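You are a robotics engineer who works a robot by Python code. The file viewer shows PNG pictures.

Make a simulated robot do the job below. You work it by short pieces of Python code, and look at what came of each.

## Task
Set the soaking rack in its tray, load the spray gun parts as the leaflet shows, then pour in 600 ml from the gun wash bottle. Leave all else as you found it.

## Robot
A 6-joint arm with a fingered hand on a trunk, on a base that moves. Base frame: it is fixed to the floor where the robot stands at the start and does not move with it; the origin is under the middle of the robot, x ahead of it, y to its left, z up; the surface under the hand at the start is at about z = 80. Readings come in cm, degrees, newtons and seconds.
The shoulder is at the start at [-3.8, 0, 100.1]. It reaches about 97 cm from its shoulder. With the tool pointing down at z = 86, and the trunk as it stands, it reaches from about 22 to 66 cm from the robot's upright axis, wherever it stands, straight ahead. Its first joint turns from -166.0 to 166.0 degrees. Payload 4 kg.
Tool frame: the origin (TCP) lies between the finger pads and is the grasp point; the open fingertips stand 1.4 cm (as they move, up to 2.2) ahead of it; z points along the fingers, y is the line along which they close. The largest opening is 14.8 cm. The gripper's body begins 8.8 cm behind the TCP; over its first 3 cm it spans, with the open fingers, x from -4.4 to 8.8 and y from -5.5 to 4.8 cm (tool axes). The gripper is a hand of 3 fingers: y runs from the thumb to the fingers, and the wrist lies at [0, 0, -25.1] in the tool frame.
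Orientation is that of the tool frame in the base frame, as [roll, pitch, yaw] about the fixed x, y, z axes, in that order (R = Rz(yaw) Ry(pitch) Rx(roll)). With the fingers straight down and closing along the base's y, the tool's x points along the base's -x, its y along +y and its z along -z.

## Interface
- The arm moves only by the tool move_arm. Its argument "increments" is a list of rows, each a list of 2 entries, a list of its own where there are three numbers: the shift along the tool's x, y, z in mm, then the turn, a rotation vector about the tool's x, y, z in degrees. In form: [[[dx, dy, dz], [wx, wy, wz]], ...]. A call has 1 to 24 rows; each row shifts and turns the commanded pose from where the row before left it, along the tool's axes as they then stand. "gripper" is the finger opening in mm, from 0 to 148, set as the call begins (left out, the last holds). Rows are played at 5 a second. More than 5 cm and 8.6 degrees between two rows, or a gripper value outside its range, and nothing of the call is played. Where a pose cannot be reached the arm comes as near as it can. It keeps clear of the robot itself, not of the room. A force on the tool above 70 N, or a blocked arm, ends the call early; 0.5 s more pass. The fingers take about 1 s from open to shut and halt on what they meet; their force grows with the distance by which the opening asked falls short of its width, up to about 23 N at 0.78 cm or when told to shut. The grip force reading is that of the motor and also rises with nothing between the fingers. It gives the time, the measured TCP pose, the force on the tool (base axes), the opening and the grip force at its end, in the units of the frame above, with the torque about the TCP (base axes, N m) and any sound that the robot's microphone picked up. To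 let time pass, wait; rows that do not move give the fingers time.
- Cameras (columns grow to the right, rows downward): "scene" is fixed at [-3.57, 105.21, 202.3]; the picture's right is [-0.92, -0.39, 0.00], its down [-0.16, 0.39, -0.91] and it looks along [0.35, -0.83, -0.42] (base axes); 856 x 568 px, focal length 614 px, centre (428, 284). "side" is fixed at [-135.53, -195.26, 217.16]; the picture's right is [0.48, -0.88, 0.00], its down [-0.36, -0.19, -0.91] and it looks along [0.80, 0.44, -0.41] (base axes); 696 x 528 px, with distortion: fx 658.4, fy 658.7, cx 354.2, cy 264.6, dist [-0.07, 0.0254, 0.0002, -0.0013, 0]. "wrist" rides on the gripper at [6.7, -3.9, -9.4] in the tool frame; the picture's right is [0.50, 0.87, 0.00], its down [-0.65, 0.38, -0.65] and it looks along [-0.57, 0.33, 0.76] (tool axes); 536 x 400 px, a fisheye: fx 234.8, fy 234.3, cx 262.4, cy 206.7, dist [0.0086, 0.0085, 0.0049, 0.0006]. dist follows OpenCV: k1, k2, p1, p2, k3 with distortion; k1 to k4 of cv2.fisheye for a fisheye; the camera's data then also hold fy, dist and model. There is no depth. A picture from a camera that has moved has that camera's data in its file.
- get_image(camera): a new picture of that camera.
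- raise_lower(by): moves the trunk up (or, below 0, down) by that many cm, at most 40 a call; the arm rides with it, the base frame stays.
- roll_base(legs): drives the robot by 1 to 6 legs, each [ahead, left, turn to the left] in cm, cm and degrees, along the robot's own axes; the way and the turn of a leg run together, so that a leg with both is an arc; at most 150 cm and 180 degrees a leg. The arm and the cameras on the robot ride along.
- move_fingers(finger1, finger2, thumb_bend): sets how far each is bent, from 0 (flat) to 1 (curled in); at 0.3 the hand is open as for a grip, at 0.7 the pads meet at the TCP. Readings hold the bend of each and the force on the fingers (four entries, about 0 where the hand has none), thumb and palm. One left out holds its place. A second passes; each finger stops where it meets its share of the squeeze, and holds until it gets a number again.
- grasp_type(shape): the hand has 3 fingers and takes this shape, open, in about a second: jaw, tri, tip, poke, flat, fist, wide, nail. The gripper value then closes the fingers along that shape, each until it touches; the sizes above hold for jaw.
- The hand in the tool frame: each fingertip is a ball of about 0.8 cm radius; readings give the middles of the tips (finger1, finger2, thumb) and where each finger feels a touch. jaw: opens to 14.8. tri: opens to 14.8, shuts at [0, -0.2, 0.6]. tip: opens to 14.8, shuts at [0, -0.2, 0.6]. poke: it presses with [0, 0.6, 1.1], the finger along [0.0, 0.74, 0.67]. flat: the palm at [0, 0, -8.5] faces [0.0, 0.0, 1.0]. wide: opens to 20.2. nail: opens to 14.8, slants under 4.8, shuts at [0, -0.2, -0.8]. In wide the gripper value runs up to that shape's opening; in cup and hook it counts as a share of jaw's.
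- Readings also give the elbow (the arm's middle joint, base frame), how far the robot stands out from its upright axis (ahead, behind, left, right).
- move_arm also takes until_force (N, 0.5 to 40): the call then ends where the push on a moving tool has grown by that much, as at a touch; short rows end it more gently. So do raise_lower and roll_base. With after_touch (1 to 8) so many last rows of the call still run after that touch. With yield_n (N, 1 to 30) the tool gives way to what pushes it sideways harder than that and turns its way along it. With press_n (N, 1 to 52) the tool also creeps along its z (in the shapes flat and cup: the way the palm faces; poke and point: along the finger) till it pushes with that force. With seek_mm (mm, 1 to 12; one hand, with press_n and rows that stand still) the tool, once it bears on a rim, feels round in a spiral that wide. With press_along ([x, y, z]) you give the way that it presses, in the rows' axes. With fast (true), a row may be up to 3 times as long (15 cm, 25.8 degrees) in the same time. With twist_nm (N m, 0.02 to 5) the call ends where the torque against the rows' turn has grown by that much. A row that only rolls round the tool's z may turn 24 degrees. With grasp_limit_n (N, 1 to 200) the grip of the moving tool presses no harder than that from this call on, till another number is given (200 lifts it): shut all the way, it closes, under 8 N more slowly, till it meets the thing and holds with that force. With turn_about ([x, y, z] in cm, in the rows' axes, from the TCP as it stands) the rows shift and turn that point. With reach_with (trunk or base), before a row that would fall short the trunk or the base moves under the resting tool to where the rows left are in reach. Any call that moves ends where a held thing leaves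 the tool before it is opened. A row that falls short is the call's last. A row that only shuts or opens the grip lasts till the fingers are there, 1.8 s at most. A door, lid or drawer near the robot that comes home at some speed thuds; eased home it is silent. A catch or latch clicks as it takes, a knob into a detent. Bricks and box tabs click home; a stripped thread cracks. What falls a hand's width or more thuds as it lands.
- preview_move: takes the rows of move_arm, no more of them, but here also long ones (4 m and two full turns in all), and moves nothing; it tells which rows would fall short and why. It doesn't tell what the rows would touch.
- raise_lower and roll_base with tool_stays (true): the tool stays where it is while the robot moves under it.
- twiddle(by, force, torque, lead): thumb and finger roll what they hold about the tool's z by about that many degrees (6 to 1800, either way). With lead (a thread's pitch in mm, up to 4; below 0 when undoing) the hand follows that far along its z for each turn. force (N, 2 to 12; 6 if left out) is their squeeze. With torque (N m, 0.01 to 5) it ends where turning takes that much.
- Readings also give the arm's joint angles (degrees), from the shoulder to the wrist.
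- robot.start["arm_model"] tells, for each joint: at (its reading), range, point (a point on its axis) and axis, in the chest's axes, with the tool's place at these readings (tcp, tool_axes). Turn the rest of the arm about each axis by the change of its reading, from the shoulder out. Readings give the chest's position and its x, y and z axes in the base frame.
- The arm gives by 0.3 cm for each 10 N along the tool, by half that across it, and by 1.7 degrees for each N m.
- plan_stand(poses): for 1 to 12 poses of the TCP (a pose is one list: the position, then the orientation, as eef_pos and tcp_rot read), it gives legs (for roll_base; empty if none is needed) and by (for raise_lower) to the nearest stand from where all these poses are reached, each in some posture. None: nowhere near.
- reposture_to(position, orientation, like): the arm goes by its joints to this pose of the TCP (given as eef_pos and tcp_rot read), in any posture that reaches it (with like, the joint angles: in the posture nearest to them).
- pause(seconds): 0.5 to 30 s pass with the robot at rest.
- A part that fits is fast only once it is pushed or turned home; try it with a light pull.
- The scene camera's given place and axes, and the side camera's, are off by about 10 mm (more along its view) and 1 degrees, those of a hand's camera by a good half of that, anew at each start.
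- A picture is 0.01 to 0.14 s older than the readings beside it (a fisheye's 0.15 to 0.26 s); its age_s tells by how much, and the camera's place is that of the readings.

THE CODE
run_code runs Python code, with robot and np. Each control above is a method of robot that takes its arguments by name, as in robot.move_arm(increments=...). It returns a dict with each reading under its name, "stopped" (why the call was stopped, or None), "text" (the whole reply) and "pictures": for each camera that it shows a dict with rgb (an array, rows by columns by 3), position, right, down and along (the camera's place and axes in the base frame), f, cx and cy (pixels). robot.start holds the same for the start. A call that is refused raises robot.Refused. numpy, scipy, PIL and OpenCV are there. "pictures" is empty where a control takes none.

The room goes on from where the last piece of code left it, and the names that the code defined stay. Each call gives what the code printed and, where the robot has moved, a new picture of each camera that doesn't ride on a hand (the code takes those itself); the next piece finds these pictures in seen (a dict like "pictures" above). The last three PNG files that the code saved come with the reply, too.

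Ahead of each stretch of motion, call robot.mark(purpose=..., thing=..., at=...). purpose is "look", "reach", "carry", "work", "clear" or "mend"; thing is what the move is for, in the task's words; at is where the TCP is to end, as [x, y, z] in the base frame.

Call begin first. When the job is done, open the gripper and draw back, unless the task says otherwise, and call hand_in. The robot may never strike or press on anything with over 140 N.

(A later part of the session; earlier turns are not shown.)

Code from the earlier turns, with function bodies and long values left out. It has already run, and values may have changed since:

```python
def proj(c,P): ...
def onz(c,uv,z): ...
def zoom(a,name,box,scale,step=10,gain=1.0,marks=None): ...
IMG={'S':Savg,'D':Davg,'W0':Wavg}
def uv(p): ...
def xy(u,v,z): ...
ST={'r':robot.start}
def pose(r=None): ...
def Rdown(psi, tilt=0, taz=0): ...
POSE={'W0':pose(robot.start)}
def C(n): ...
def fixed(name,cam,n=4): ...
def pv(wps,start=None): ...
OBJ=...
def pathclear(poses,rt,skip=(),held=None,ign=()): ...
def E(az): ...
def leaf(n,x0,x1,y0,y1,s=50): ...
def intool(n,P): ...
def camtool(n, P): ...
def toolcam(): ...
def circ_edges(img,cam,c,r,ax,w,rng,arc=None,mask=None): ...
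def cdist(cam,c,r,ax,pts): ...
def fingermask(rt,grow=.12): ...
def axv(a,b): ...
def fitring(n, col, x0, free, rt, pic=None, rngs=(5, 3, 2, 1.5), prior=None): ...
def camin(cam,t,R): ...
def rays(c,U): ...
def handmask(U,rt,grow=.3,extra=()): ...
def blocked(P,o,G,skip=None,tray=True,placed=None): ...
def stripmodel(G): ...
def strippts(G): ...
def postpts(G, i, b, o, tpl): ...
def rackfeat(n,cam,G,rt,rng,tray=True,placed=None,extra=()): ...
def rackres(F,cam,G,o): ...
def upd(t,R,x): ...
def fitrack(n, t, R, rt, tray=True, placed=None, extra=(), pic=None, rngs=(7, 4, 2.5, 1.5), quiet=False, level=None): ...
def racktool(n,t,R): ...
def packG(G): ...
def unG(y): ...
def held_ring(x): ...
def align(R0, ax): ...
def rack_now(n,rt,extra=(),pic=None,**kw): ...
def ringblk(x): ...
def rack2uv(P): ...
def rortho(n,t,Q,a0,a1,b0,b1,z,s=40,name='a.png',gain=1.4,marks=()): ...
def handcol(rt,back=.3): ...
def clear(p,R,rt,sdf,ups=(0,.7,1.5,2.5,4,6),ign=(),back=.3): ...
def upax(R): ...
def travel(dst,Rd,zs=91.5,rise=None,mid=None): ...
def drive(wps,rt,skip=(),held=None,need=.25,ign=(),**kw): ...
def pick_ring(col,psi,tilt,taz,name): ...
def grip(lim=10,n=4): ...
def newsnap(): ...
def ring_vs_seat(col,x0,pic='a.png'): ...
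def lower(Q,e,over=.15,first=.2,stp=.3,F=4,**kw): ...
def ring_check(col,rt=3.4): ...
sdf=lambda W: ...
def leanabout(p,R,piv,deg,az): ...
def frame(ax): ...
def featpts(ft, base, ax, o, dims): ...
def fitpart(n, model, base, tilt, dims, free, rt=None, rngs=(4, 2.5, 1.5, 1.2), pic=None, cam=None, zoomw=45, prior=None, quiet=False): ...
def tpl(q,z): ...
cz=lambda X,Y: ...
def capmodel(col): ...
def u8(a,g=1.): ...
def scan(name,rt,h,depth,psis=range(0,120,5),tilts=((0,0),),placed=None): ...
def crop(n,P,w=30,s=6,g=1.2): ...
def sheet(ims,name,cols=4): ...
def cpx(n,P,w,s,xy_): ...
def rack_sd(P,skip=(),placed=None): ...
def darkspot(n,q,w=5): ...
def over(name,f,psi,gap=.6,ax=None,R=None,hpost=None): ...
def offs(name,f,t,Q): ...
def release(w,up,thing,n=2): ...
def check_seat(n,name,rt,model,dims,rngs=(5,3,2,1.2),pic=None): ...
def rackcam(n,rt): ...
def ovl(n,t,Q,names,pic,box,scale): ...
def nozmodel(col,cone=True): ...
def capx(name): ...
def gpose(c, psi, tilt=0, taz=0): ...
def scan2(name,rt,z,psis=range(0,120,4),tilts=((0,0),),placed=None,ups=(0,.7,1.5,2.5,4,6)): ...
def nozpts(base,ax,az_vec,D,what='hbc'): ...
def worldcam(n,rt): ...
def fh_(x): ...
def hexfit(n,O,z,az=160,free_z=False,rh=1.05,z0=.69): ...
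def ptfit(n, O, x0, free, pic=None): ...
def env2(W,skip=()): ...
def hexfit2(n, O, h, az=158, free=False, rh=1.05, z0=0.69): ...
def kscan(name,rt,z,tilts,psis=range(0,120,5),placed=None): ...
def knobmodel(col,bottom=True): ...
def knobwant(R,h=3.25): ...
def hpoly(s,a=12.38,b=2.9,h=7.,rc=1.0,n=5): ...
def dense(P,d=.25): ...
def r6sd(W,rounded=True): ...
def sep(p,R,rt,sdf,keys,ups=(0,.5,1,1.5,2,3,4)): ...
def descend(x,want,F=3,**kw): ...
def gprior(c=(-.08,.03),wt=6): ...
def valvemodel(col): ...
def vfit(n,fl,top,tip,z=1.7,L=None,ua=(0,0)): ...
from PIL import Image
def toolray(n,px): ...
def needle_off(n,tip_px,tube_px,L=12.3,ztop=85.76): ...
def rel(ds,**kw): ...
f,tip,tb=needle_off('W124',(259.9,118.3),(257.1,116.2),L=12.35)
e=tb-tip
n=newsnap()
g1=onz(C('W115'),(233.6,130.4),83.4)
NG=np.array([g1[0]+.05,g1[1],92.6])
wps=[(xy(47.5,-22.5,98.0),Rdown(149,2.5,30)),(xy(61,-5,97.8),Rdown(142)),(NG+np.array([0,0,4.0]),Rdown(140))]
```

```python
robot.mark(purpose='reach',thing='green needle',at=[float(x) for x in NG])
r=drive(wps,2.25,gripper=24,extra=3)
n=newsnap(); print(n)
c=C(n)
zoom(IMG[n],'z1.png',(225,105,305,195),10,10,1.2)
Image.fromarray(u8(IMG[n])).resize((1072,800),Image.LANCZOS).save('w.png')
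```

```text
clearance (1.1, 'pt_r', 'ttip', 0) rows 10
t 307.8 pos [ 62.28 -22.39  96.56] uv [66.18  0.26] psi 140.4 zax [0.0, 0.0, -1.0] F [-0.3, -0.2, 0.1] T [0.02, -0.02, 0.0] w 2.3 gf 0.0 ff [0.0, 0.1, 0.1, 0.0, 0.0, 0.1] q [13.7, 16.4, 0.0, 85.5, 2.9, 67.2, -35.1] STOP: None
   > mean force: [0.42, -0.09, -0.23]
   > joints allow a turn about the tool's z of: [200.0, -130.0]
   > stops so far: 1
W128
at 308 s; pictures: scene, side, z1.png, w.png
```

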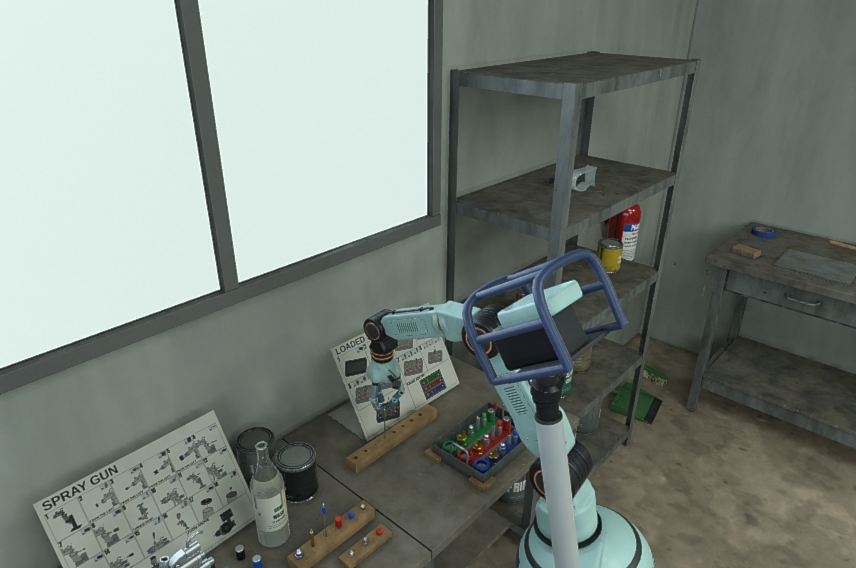

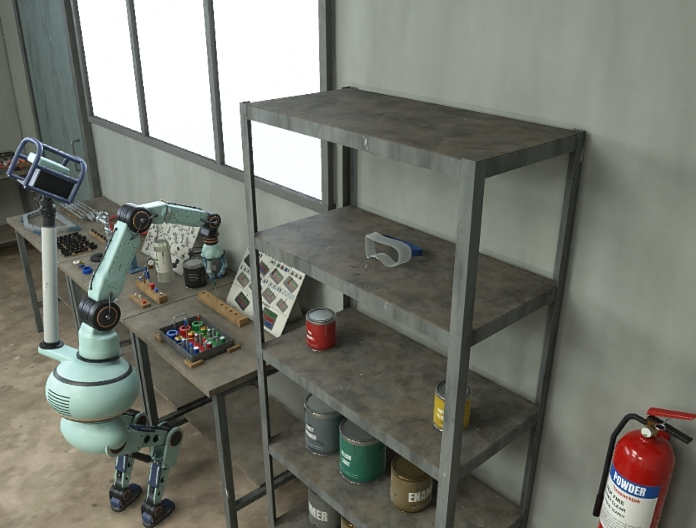

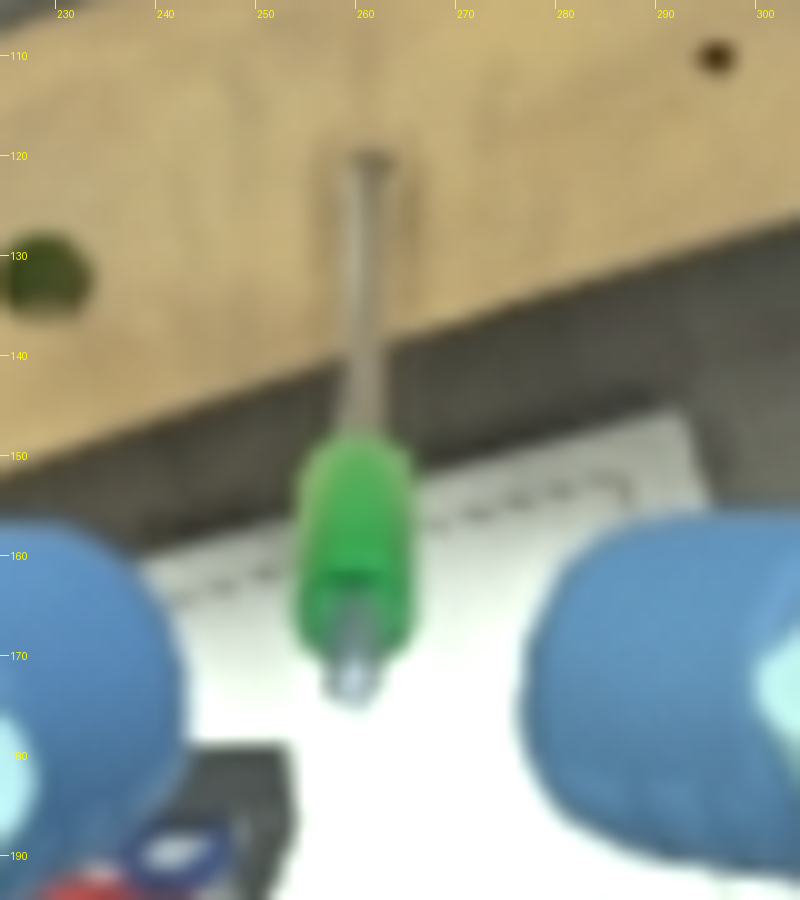

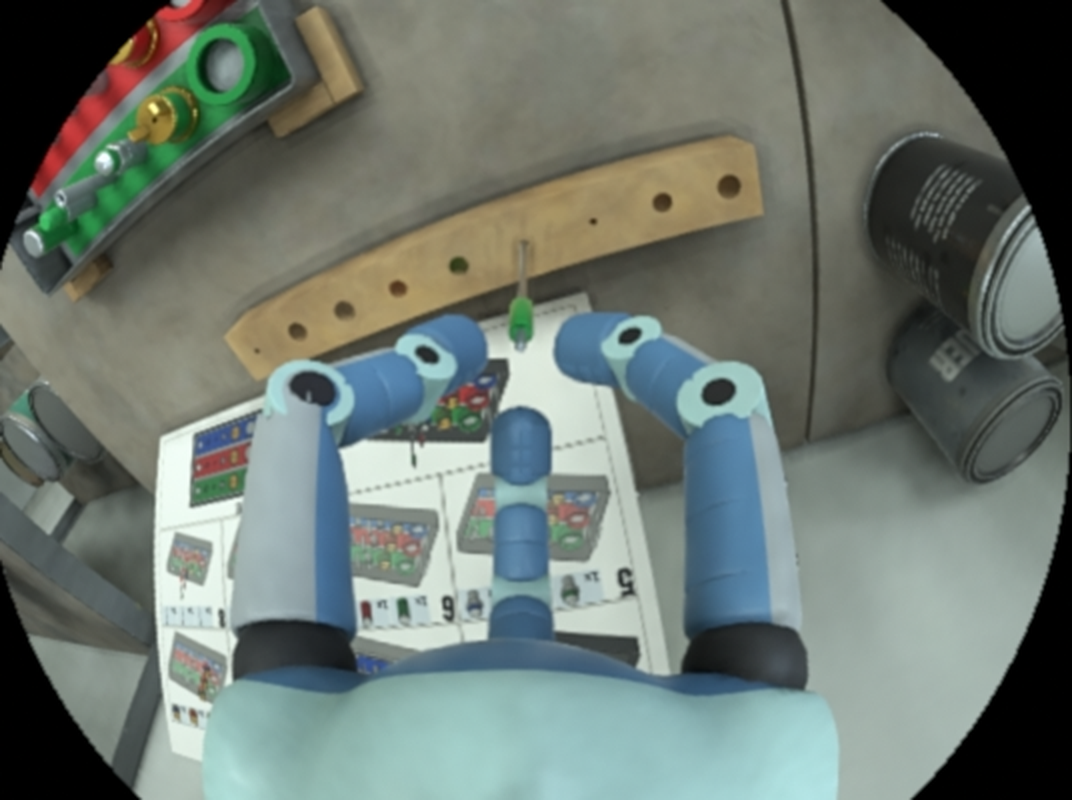

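```python
H=onz(c,(261.7,121),83.4); S=onz(c,(259.9,165),93.05); print(np.round(H,2),np.round(S,2))
p,R=pose()
tgt=np.array([*(0.5*H[:2]+0.5*S[:2]),92.6])-0.15*R[:,1]; print(tgt, tgt-p)
robot.mark(purpose='reach',thing='green needle',at=[float(x) for x in tgt])
d=tgt-p
r=rel([(d[0],d[1],-1.3),(0,0,-1.5),(0,0,d[2]+2.8),(0,0,0)])
r=grip(8.5)
n=newsnap(); print(n)
zoom(IMG[n],'z1.png',(225,115,305,225),8,10,1.2)
ff=ST['r']['finger forces']; print(ff)
if min(ff[0],ff[1],ff[4])>3.5:
    for k in ('needle_g','tail_g'): OBJ.pop(k)
    robot.mark(purpose='carry',thing='green needle',at=[39.2,-39.4,93.4])
    r=rel([(0,0,.8),(0,0,1.5),(0,0,1.7),(0,0,1.7),(0,0,0),(0,0,0)])
    n=newsnap(); print(n)
    zoom(IMG[n],'z2.png',(225,105,305,225),8,10,1.2)
```

```text
[ 62.44 -22.57  83.4 ] [ 62.14 -22.48  93.05]
[ 62.15 -22.58  92.6 ] [-0.13 -0.19 -3.96]
t 309.0 pos [ 62.3  -22.51  92.64] uv [66.24  0.16] psi 140.4 zax [0.0, 0.0, -1.0] F [-0.4, -0.2, -0.2] T [0.0, 0.0, 0.01] w 2.3 gf 0.1 ff [0.0, 0.0, 0.0, 0.0, 0.1, 0.0] q [13.6, 18.3, 0.0, 89.2, 3.0, 61.5, -35.3] STOP: None
   > joints allow a turn about the tool's z of: [200.0, -130.0]
   > stops so far: 1
t 310.8 pos [ 62.3  -22.52  92.65] uv [66.25  0.15] psi 140.4 zax [0.0, 0.0, -1.0] F [0.4, 0.4, 0.0] T [0.01, -0.03, 0.02] w 0.38 gf 8.6 ff [8.0, 8.3, 0.0, 0.1, 7.8, 0.0] q [13.6, 18.3, 0.0, 89.2, 3.0, 61.5, -35.3] STOP: None
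   > mean force: [0.21, -0.25, -0.02]
   > touch: [[0.23, 0.2, 0.71], [-0.36, 0.03, 0.57], [0.01, -0.52, 0.5]]
   > joints allow a turn about the tool's z of: [200.0, -130.0]
   > stops so far: 1
[[0.74, 0.52, 0.65], [-0.88, 0.42, 0.63], [0.02, -1.01, 0.59]]
W129
[8.0, 8.3, 0.0, 0.1, 7.8, 0.0]
t 312.1 pos [ 62.33 -22.53  98.35] uv [66.28  0.15] psi 140.4 zax [0.0, 0.0, -1.0] F [0.1, -0.8, -0.2] T [0.05, -0.04, -0.01] w 0.39 gf 8.6 ff [8.0, 8.0, 0.1, 0.0, 7.7, 0.0] q [14.0, 15.5, 0.0, 83.9, 2.9, 69.6, -35.2] STOP: None
   > mean force: [-0.45, 0.22, -0.04]
   > touch: [[0.24, 0.19, 0.61], [-0.42, 0.1, 0.61], [0.08, -0.48, 0.63]]
   > joints allow a turn about the tool's z of: [200.0, -130.0]
   > stops so far: 1
W130
at 312 s; pictures: scene, side, z1.png, z2.png
```

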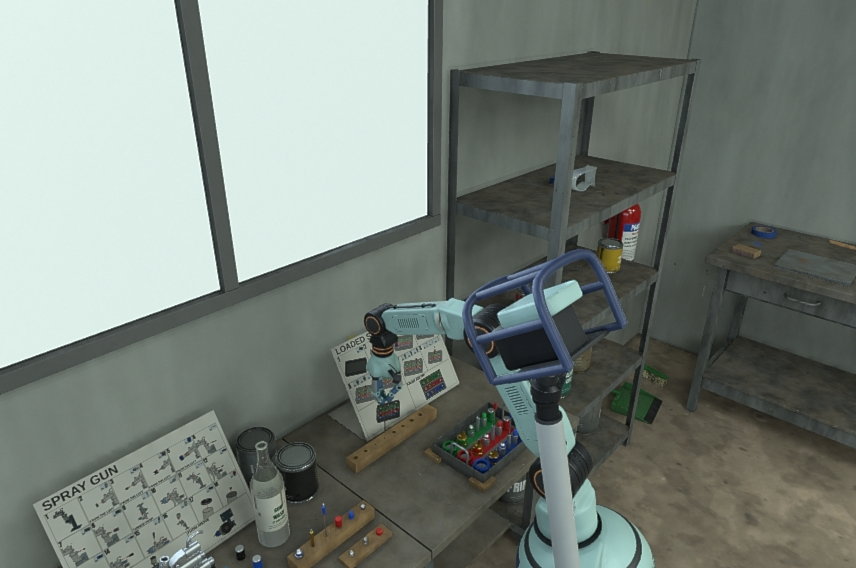

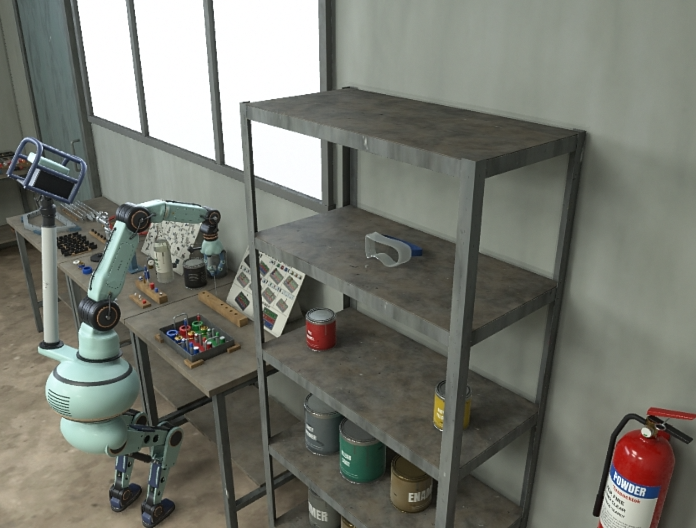

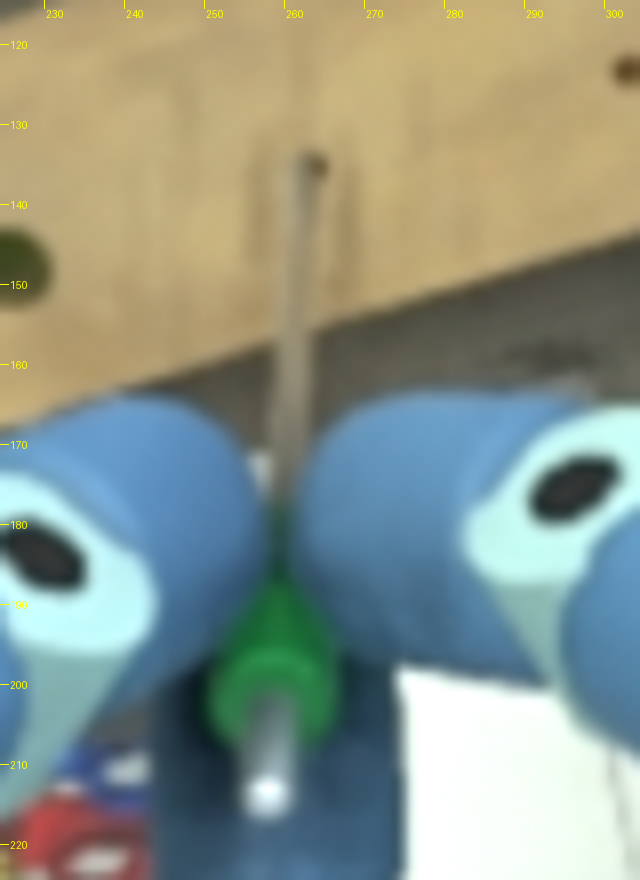

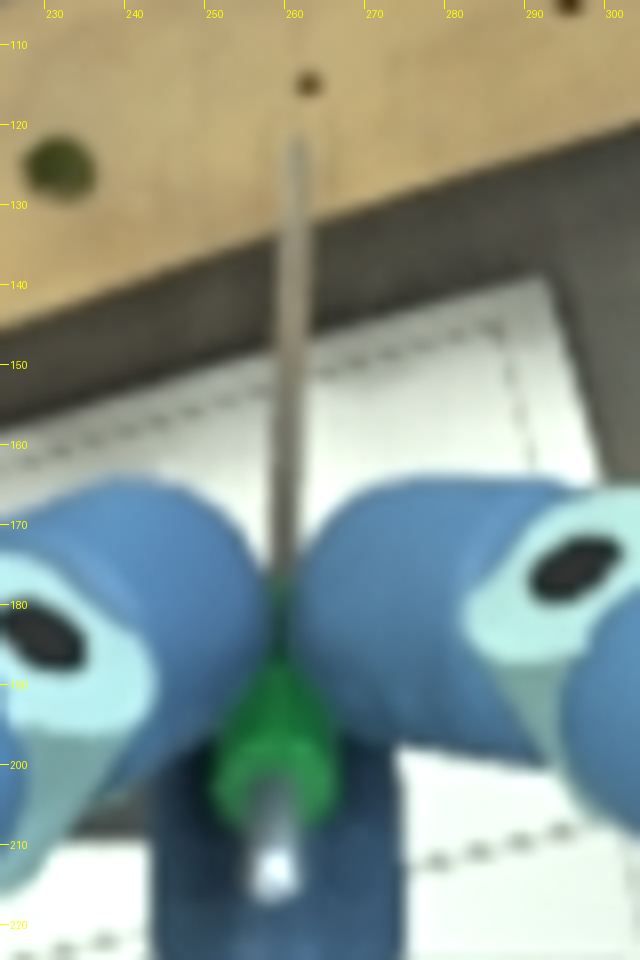

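```python
o,d=toolray('W130',(261.9,121.3)); f=o+d*(12.35-o[2])/d[2]; print('tip',f)
s=np.array([0,-.1,.5]); ax=f-s; ax/=np.linalg.norm(ax)
T,RT=over('g4',f,148,gap=0.8,ax=-ax); T=T+np.array([-.17,-.1,0]); print(T,RT@ax)
held=[(s+(f-s)*k,0.15) for k in (1,.85,.7,.5,.3)]
wps=[(xy(62,-6,99.7),Rdown(142)),(xy(53,-20,99.8),RT),(T,RT)]
robot.mark(purpose='carry',thing='green needle',at=[39.2,-39.4,93.4])
r=drive(wps,1.2,held=held,extra=3,step=3.6)
n=newsnap(); print(n)
zoom(IMG[n],'z1.png',(225,95,305,225),7,10,1.1)
zoom(IMG[n],'z2.png',(246,105,276,135),28,5,1.0)
```

```text
tip [ 0.09 -0.08 12.35]
[ 39.27 -39.3   98.91] [-0.  0. -1.]
clearance (0.65, 'g4', 'held', 8) rows 9
t 314.6 pos [ 39.01 -39.19  98.92] uv [ 50.06 -23.48] psi 147.5 zax [0.001, -0.009, -1.0] F [-0.3, -0.2, -0.4] T [0.03, 0.01, 0.0] w 0.42 gf 8.4 ff [7.6, 7.2, 0.1, 0.0, 8.0, 0.0] q [49.6, -0.7, 0.0, 110.7, 9.4, 62.4, -81.0] STOP: None
   > mean force: [-0.24, -0.36, 0.12]
   > touch: [[0.34, 0.19, 0.62], [-0.34, 0.02, 0.6], [0.03, -0.42, 0.57]]
   > joints allow a turn about the tool's z of: [250.0, -90.0]
   > stops so far: 1
W131
at 315 s; pictures: scene, side, z1.png, z2.png
```

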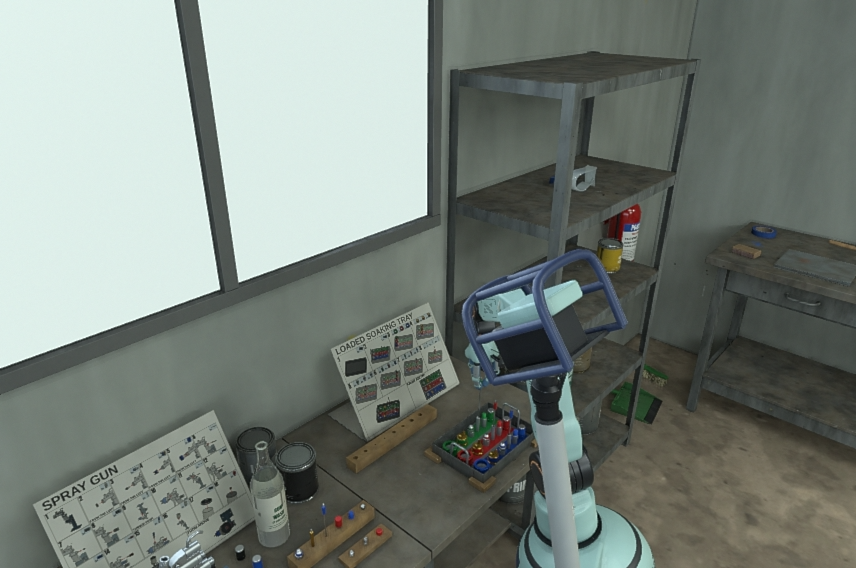

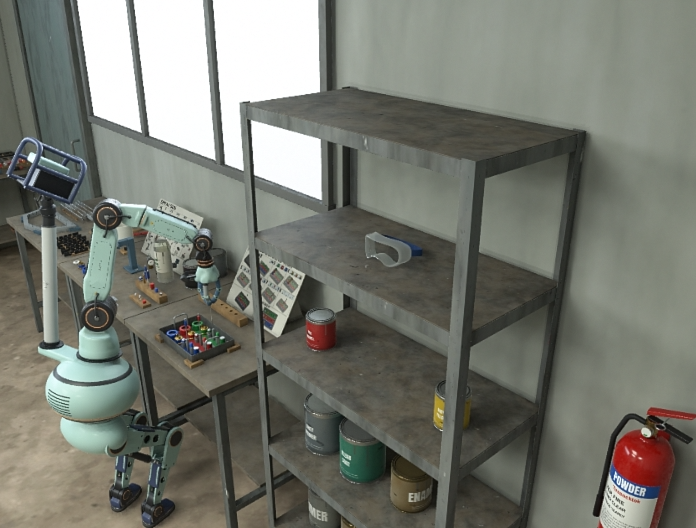

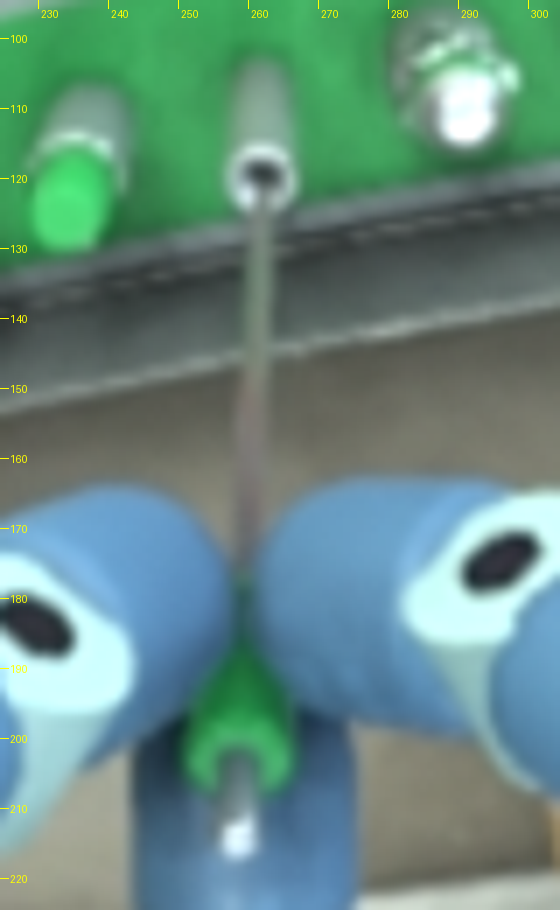

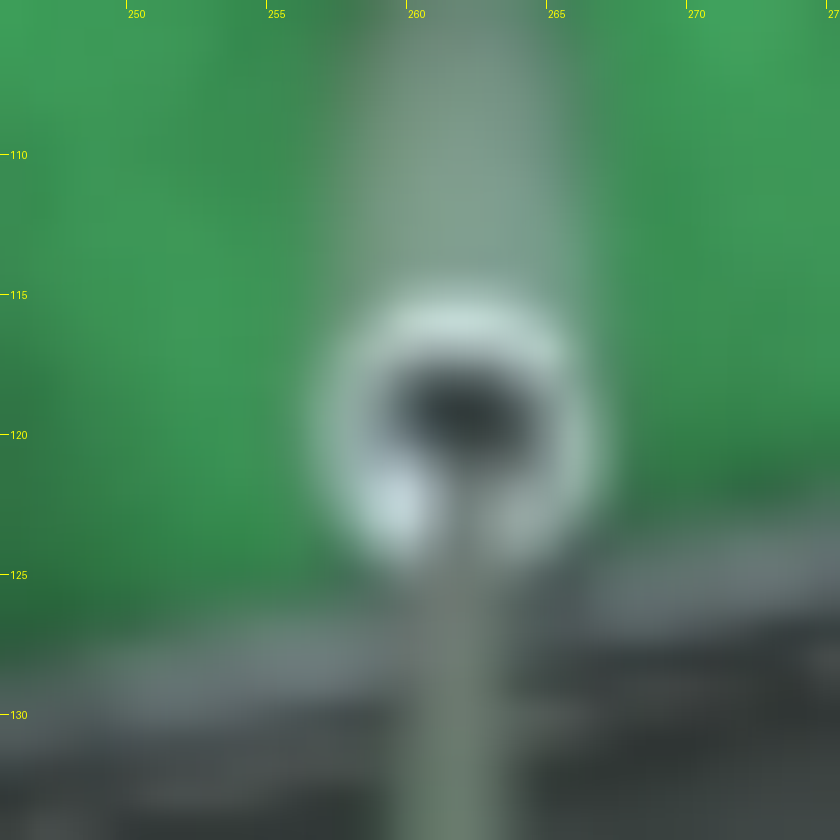

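```python
f,tip,tb=needle_off('W131',(262.1,121.0),(261.9,119.9),L=12.35)
e=tb-tip
r=rel([(e[0],e[1],-.2),(0,0,-.3),(0,0,-.35),(0,0,-.35),(0,0,-.4),(0,0,0),(0,0,0)],until_force=2.0)
n=newsnap(); print(n)
zoom(IMG[n],'z1.png',(225,95,305,225),7,10,1.1)
zoom(IMG[n],'z2.png',(245,108,275,138),24,5,1.0)
```

```text
f [-0.15  0.12 12.35] tip [ 39.2  -39.38  86.57] tube [ 39.33 -39.5   85.76] err [ 0.13 -0.11 -0.81]
t 316.2 pos [ 39.17 -39.43  97.3 ] uv [ 50.29 -23.66] psi 147.5 zax [0.001, -0.009, -1.0] F [0.6, 0.1, -0.8] T [0.02, 0.02, -0.02] w 0.5 gf 8.6 ff [6.9, 7.6, 0.1, 0.0, 7.6, 0.1] q [49.1, 0.5, 0.0, 112.0, 9.5, 59.9, -81.0] STOP: None
   > mean force: [-0.17, -0.37, 0.19]
   > touch: [[0.42, 0.21, 0.55], [-0.37, 0.23, 0.57], [-0.01, -0.52, 0.48]]
   > joints allow a turn about the tool's z of: [250.0, -90.0]
   > stops so far: 1
W132
at 316 s; pictures: scene, side, z1.png, z2.png
```

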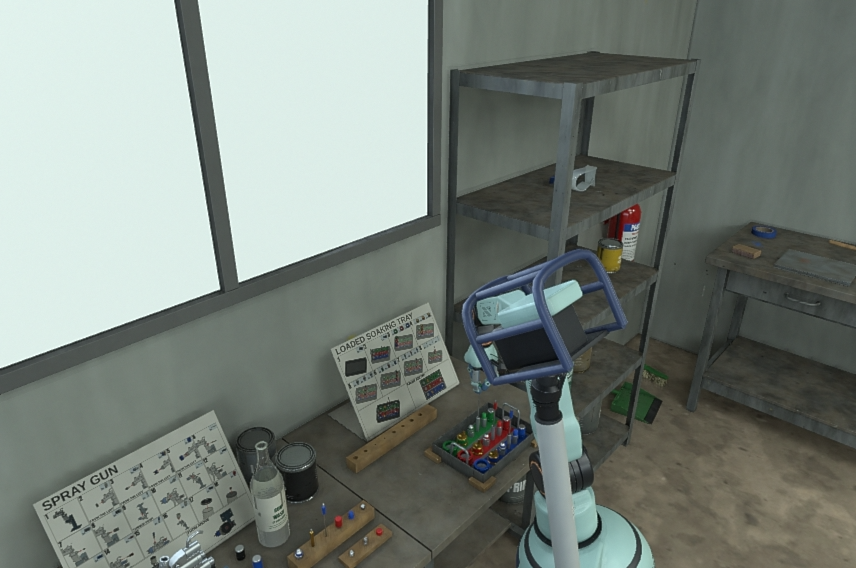

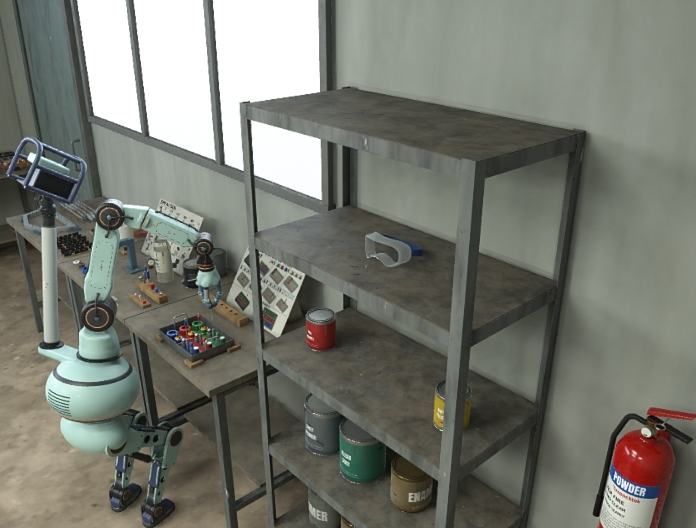

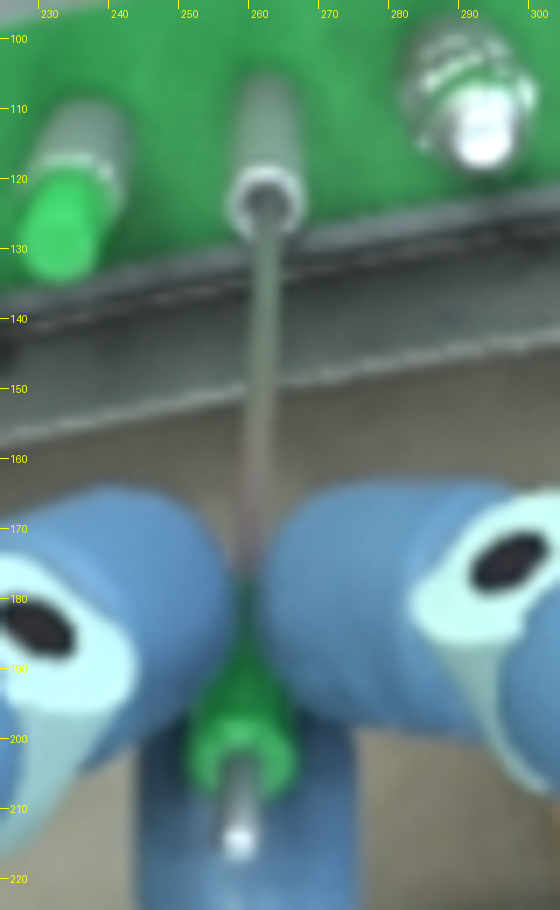

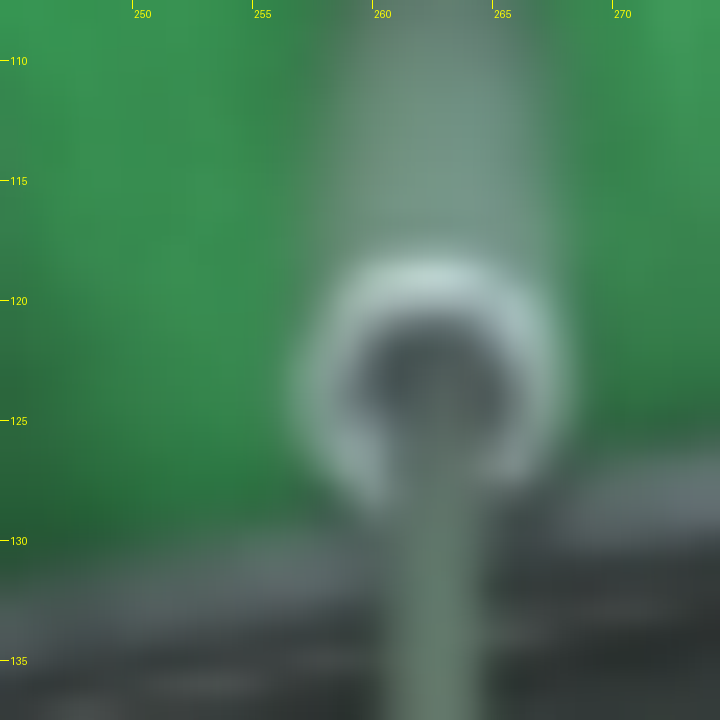

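```python
r=rel([(.01,0,-.5)]*7+[(0,0,-.3)]*3+[(0,0,0)]*2,until_force=2.5)
p,R=pose()
if p[2]<93.7:
    r=release(16,4.2,'green needle')
    OBJ['pn_g']=(np.array([39.3,-39.5]),0.5,93.9); OBJ['pt_g']=(np.array([39.3,-39.5]),0.3,94.9)
n=newsnap(); print(n)
Image.fromarray(u8(IMG[n])).resize((1072,800),Image.LANCZOS).save('w.png')
```

```text
t 318.8 pos [ 39.34 -39.49  93.34] uv [ 50.47 -23.65] psi 147.5 zax [0.001, -0.009, -1.0] F [0.1, 0.5, 1.1] T [0.04, -0.01, 0.03] w 0.55 gf 8.7 ff [8.2, 8.2, 0.0, 0.1, 8.2, 0.1] q [48.2, 3.4, 0.0, 115.4, 10.1, 53.6, -81.4] STOP: stopped in row 10: the force on the tool changed by as much as was asked; the commanded pose now lies on the row's line, as far along as the tool got
   > touch: [[0.42, 0.23, 0.58], [-0.37, 0.18, 0.55], [-0.09, -0.43, 0.5]]
   > joints allow a turn about the tool's z of: [250.0, -90.0]
   > stops so far: 1
   > stopped in row 10: the force on the tool changed by as much as was asked; the commanded pose now lies on the row's line, as far along as the tool got
t 320.9 pos [ 39.39 -39.54  97.58] uv [ 50.54 -23.68] psi 147.5 zax [0.002, -0.011, -1.0] F [0.2, -0.3, -0.3] T [-0.01, 0.02, 0.0] w 1.55 gf 0.1 ff [0.1, 0.1, 0.0, 0.2, 0.1, 0.0] q [49.1, 0.5, 0.0, 111.7, 9.5, 60.2, -81.0] STOP: None
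   > joints allow a turn about the tool's z of: [250.0, -90.0]
   > stops so far: 1
W133
at 321 s; pictures: scene, side, w.png
```

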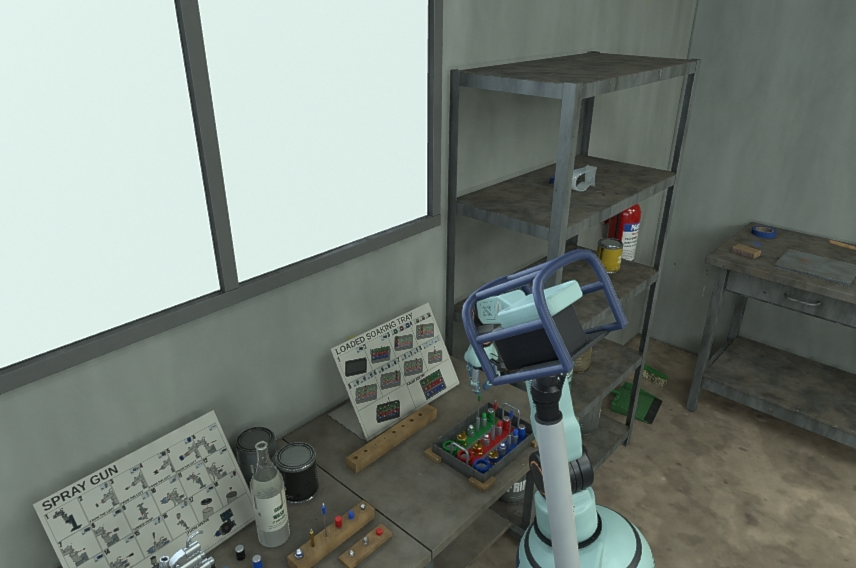

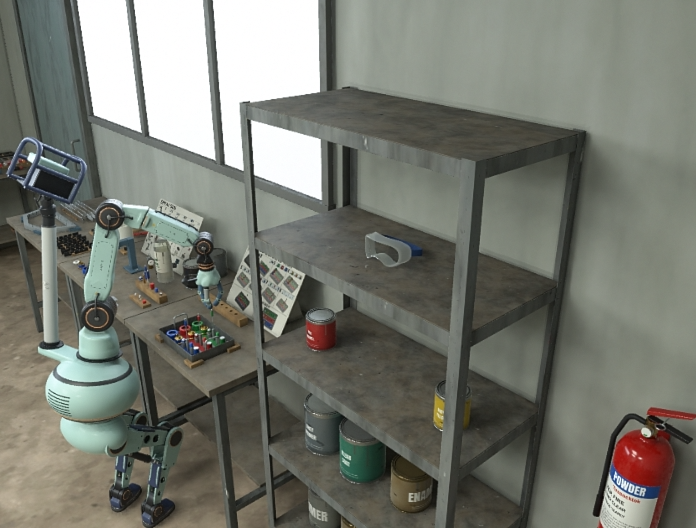

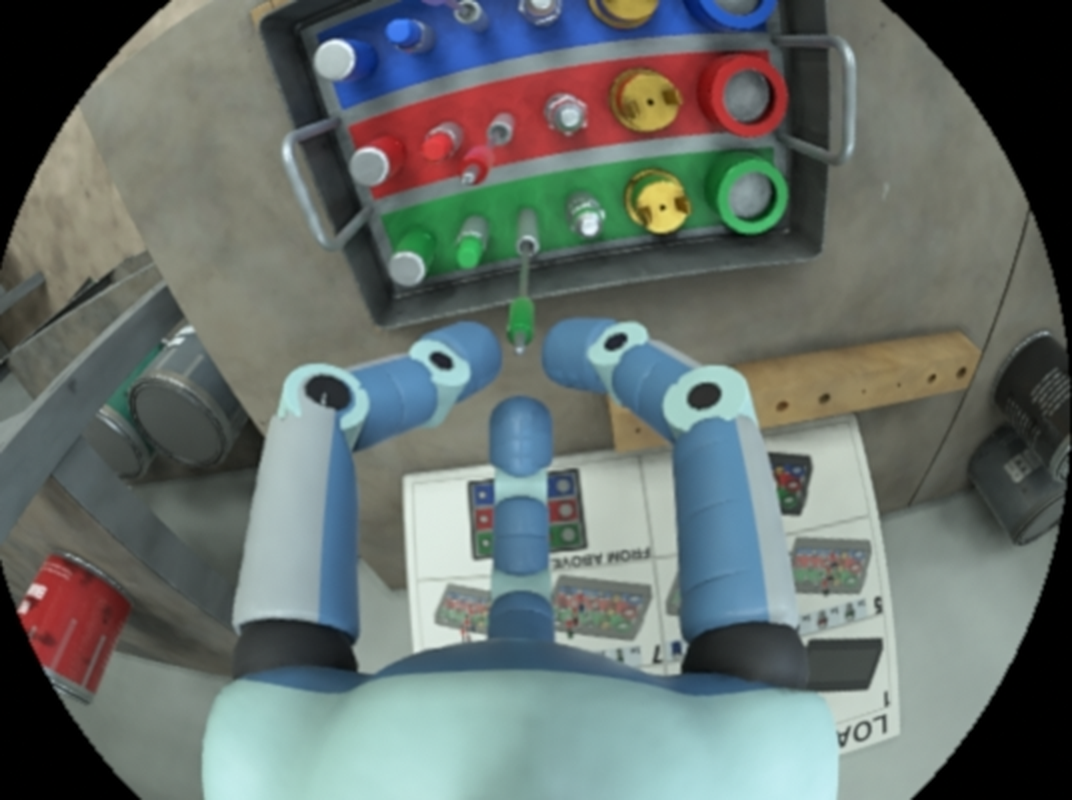

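```python
fixed('S20','scene',n=8); fixed('D20','side',n=8)
zoom(IMG['S20'],'z1.png',(215,415,405,568),6,10,1.3)
zoom(IMG['S20'],'z2.png',(240,432,300,555),9,10,1.2)
zoom(IMG['D20'],'z3.png',(100,200,260,370),6,10,1.1)
```

```text
at 321 s; pictures: z1.png, z2.png, z3.png
```

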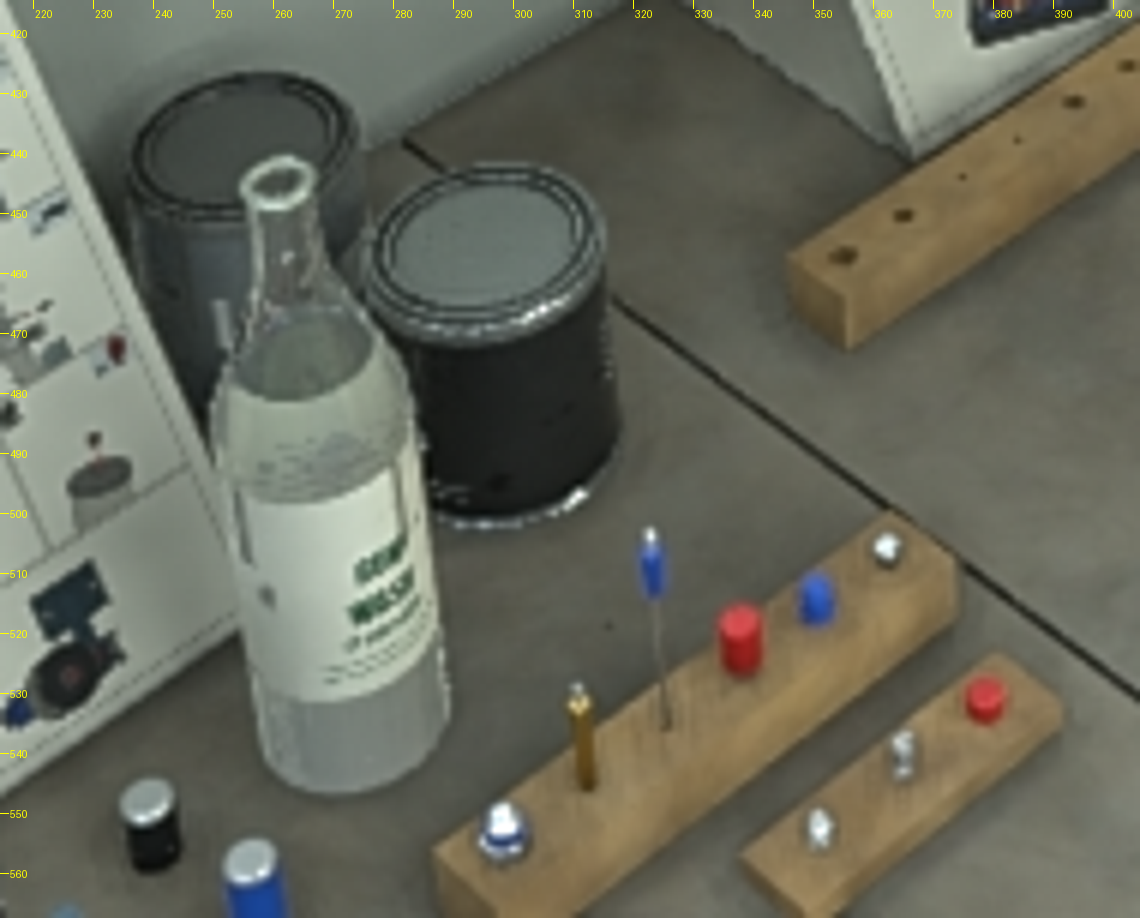

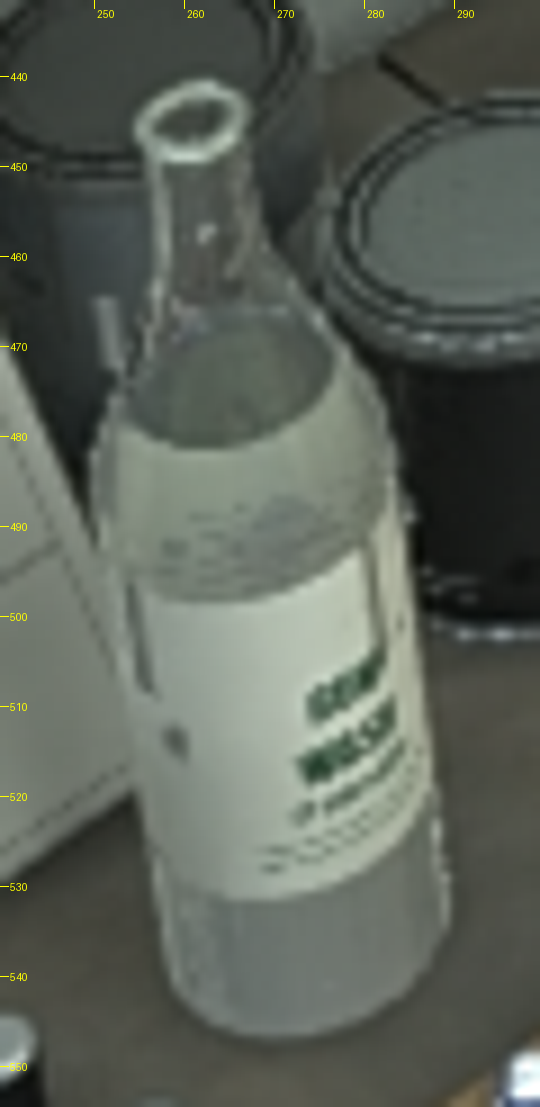

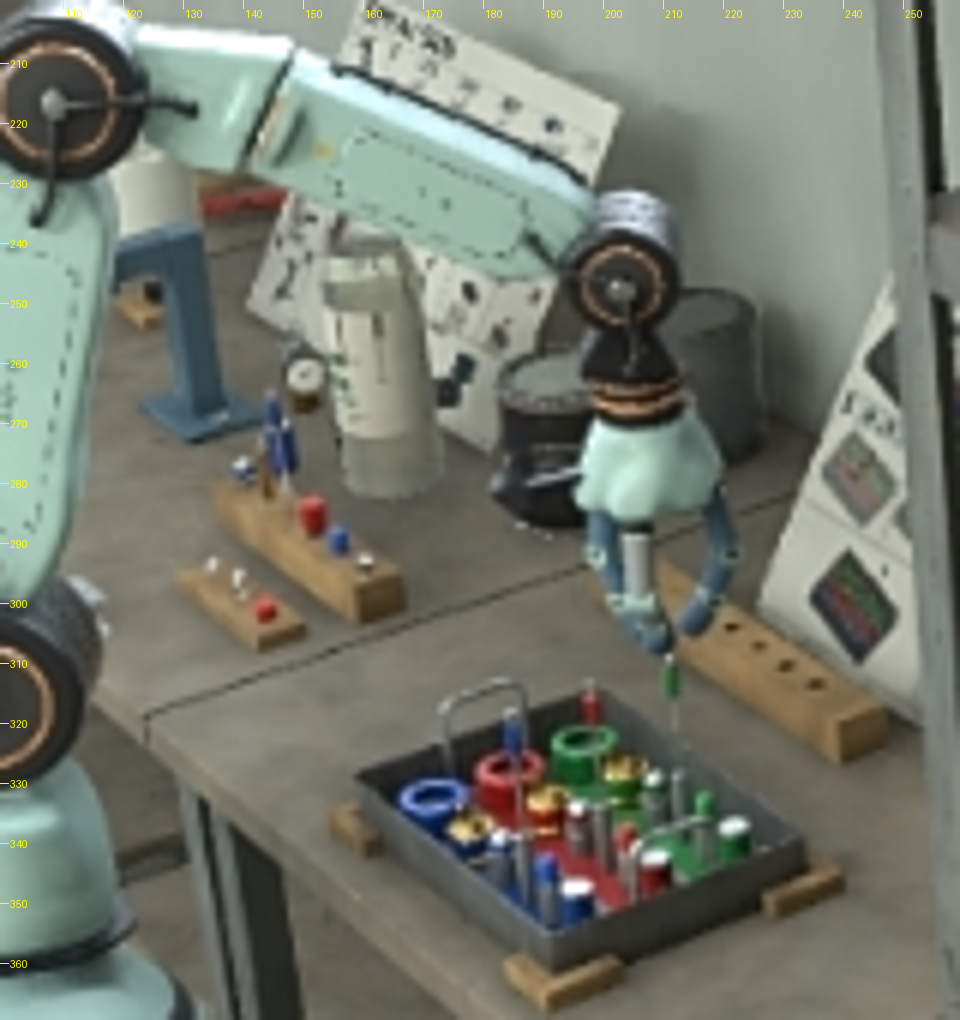

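```python
cs=C('S20'); cd=C('D20')
from scipy.optimize import least_squares
def circ(cx,cy,z,r,n=200):
    a=np.linspace(0,2*np.pi,n); return np.c_[cx+r*np.cos(a),cy+r*np.sin(a),np.full(n,z)]
def cdist(c,P,px):
    q=proj(c,P); return np.array([np.min(np.linalg.norm(q-np.array(p),axis=1)) for p in px])
basepx=[(258.5,540),(262,544.3),(270,546.7),(279,545),(285,541),(289.3,535)]
s=least_squares(lambda x:cdist(cs,circ(x[0],x[1],80.2,x[2],1500),basepx),[73.5,17.7,3.9]); print('base',s.x,uv(np.r_[s.x[:2],80]),s.fun)
bx,by,br=s.x
for nm,px,z0,r0 in (('mouth',[(254.7,446),(260,449.8),(267.2,444),(262,440.5),(265,448),(256.5,442.5)],105,1.5),('mouth_in',[(256.5,445.7),(260.5,447.7),(265.5,444.2),(261.5,442.3)],105,1.1),('liq',[(253.5,478),(257,480.5),(262,481.3),(270,479.3),(275,475.3),(276.8,471.5),(270,466),(262,466.8)],99,2.8),('labtop',[(256,497.3),(264,498.6),(272,496.5),(279,492.3)],95,3.9),('labbot',[(258,529),(266,531.6),(276,530.3),(285,524.5)],85,3.9)):
    s=least_squares(lambda x:cdist(cs,circ(bx,by,x[0],x[1],1500),px),[z0,r0]); print(nm,np.round(s.x,2),np.round(s.fun,1))
for n in ('W53','W56','W102'):
    print(n,np.round(POSE[n][0],1),np.round(proj(C(n),np.array([[bx,by,80.1],[bx,by,105]])),0))
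```

```text
base [73.54 17.67  3.87] [63.06 41.76 80.  ] [0.02 0.04 0.01 0.07 0.09 0.04]
mouth [108.36   1.47] [0.2 0.4 0.5 0.3 0.1 0.2]
mouth_in [102.     7.93] [0.3 2.7 0.1 2.4]
liq [99.88  2.63] [0.8 0.2 0.2 0.5 0.4 0.1 0.3 0.2]
labtop [95.99  3.95] [0.2 0.2 0.2 0.3]
labbot [85.64  4.24] [0.  0.  0.1 0.1]
W53 [ 36.3 -30.3  91.9] [[494. 246.]
 [549. 339.]]
W56 [ 44.1 -18.5  91.8] [[472. 235.]
 [537. 349.]]
W102 [ 61.2 -25.8  88.2] [[457. 231.]
 [522. 343.]]
at 321 s; pictures: none, as the robot has not moved
```

```python
print([k for k in IMG if not k.startswith('W')])
prof=[(3.87,80.2),(3.95,85.6),(3.95,96),(2.7,99.9),(1.47,108.36)]
def overlay(n,box,sc,name,prof=prof,c0=None,gain=1.2,cam=None):
    c=cam or C(n); c0=c0 if c0 is not None else (bx,by)
    mk=np.vstack([proj(c,circ(c0[0],c0[1],z,r,17)) for r,z in prof])
    zoom(IMG[n],name,box,sc,10,gain,marks=[m for m in mk if box[0]<m[0]<box[2] and box[1]<m[1]<box[3]])
overlay('W102',(430,200,536,360),6,'z1.png')
overlay('W56',(440,200,536,360),6,'z2.png')
# wrist pictures where the bottle is in view
for n in IMG:
    if n.startswith('W'):
        c=C(n); q=proj(c,np.array([[bx,by,81],[bx,by,108]]))
        d=np.linalg.norm(np.array(c['position'])-[bx,by,95])
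        if (np.hypot(q[:,0]-262,q[:,1]-206)<275).all() and (q[:,1]<330).all() and (q[:,1]>0).all(): print(n,np.round(q).tolist(),round(d,1))
```

```text
['S', 'D', 'S2', 'D2', 'S3', 'D3', 'S4', 'D4', 'S5', 'D5', 'S6', 'D6', 'S20', 'D20']
at 321 s; pictures: z1.png, z2.png
```

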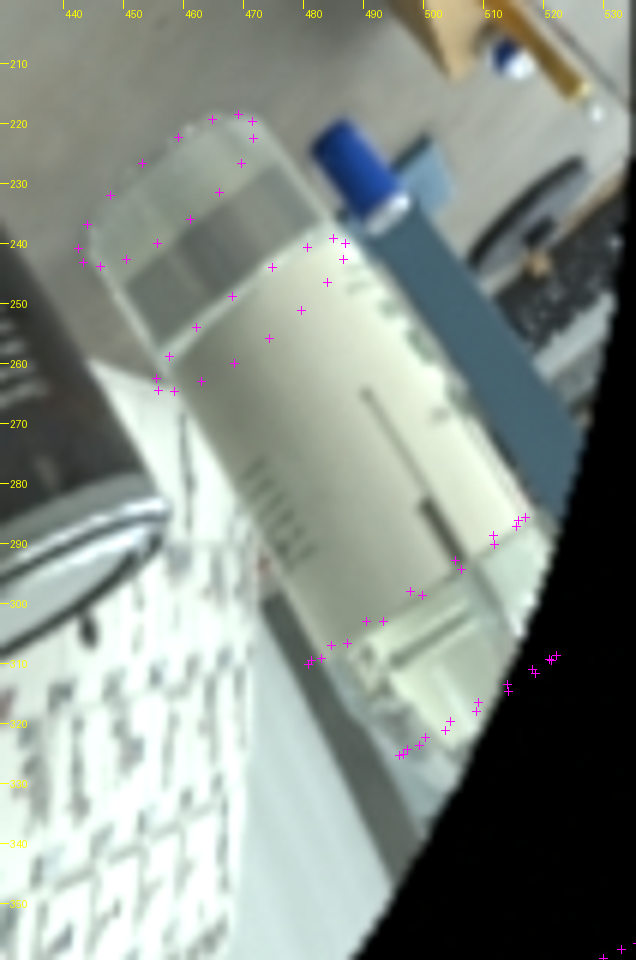

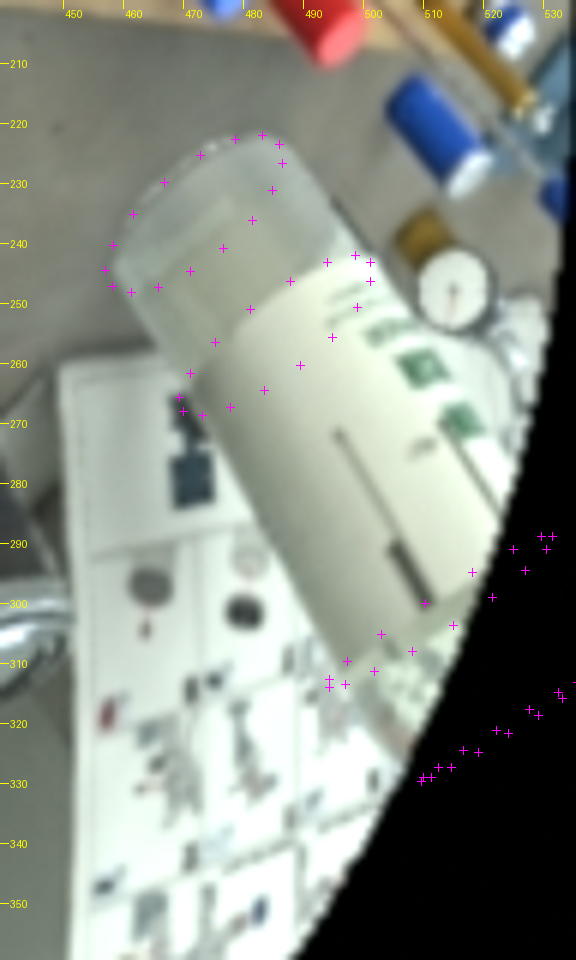

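```python
ims=[]
for n in ('D','D2','D5','D6'):
    overlay(n,(140,210,190,290),9,'t_%s.png'%n,gain=1.0); ims.append(Image.open('t_%s.png'%n).copy())
W=sum(i.width for i in ims); S_=Image.new('RGB',(W,ims[0].height)); x=0
for i in ims: S_.paste(i,(x,0)); x+=i.width
S_.save('z1.png')
overlay('S20',(240,432,300,555),8,'z2.png')
import os
for n in ('D','D2','D5','D6'): os.remove('t_%s.png'%n)
```

```text
at 321 s; pictures: z1.png, z2.png
```

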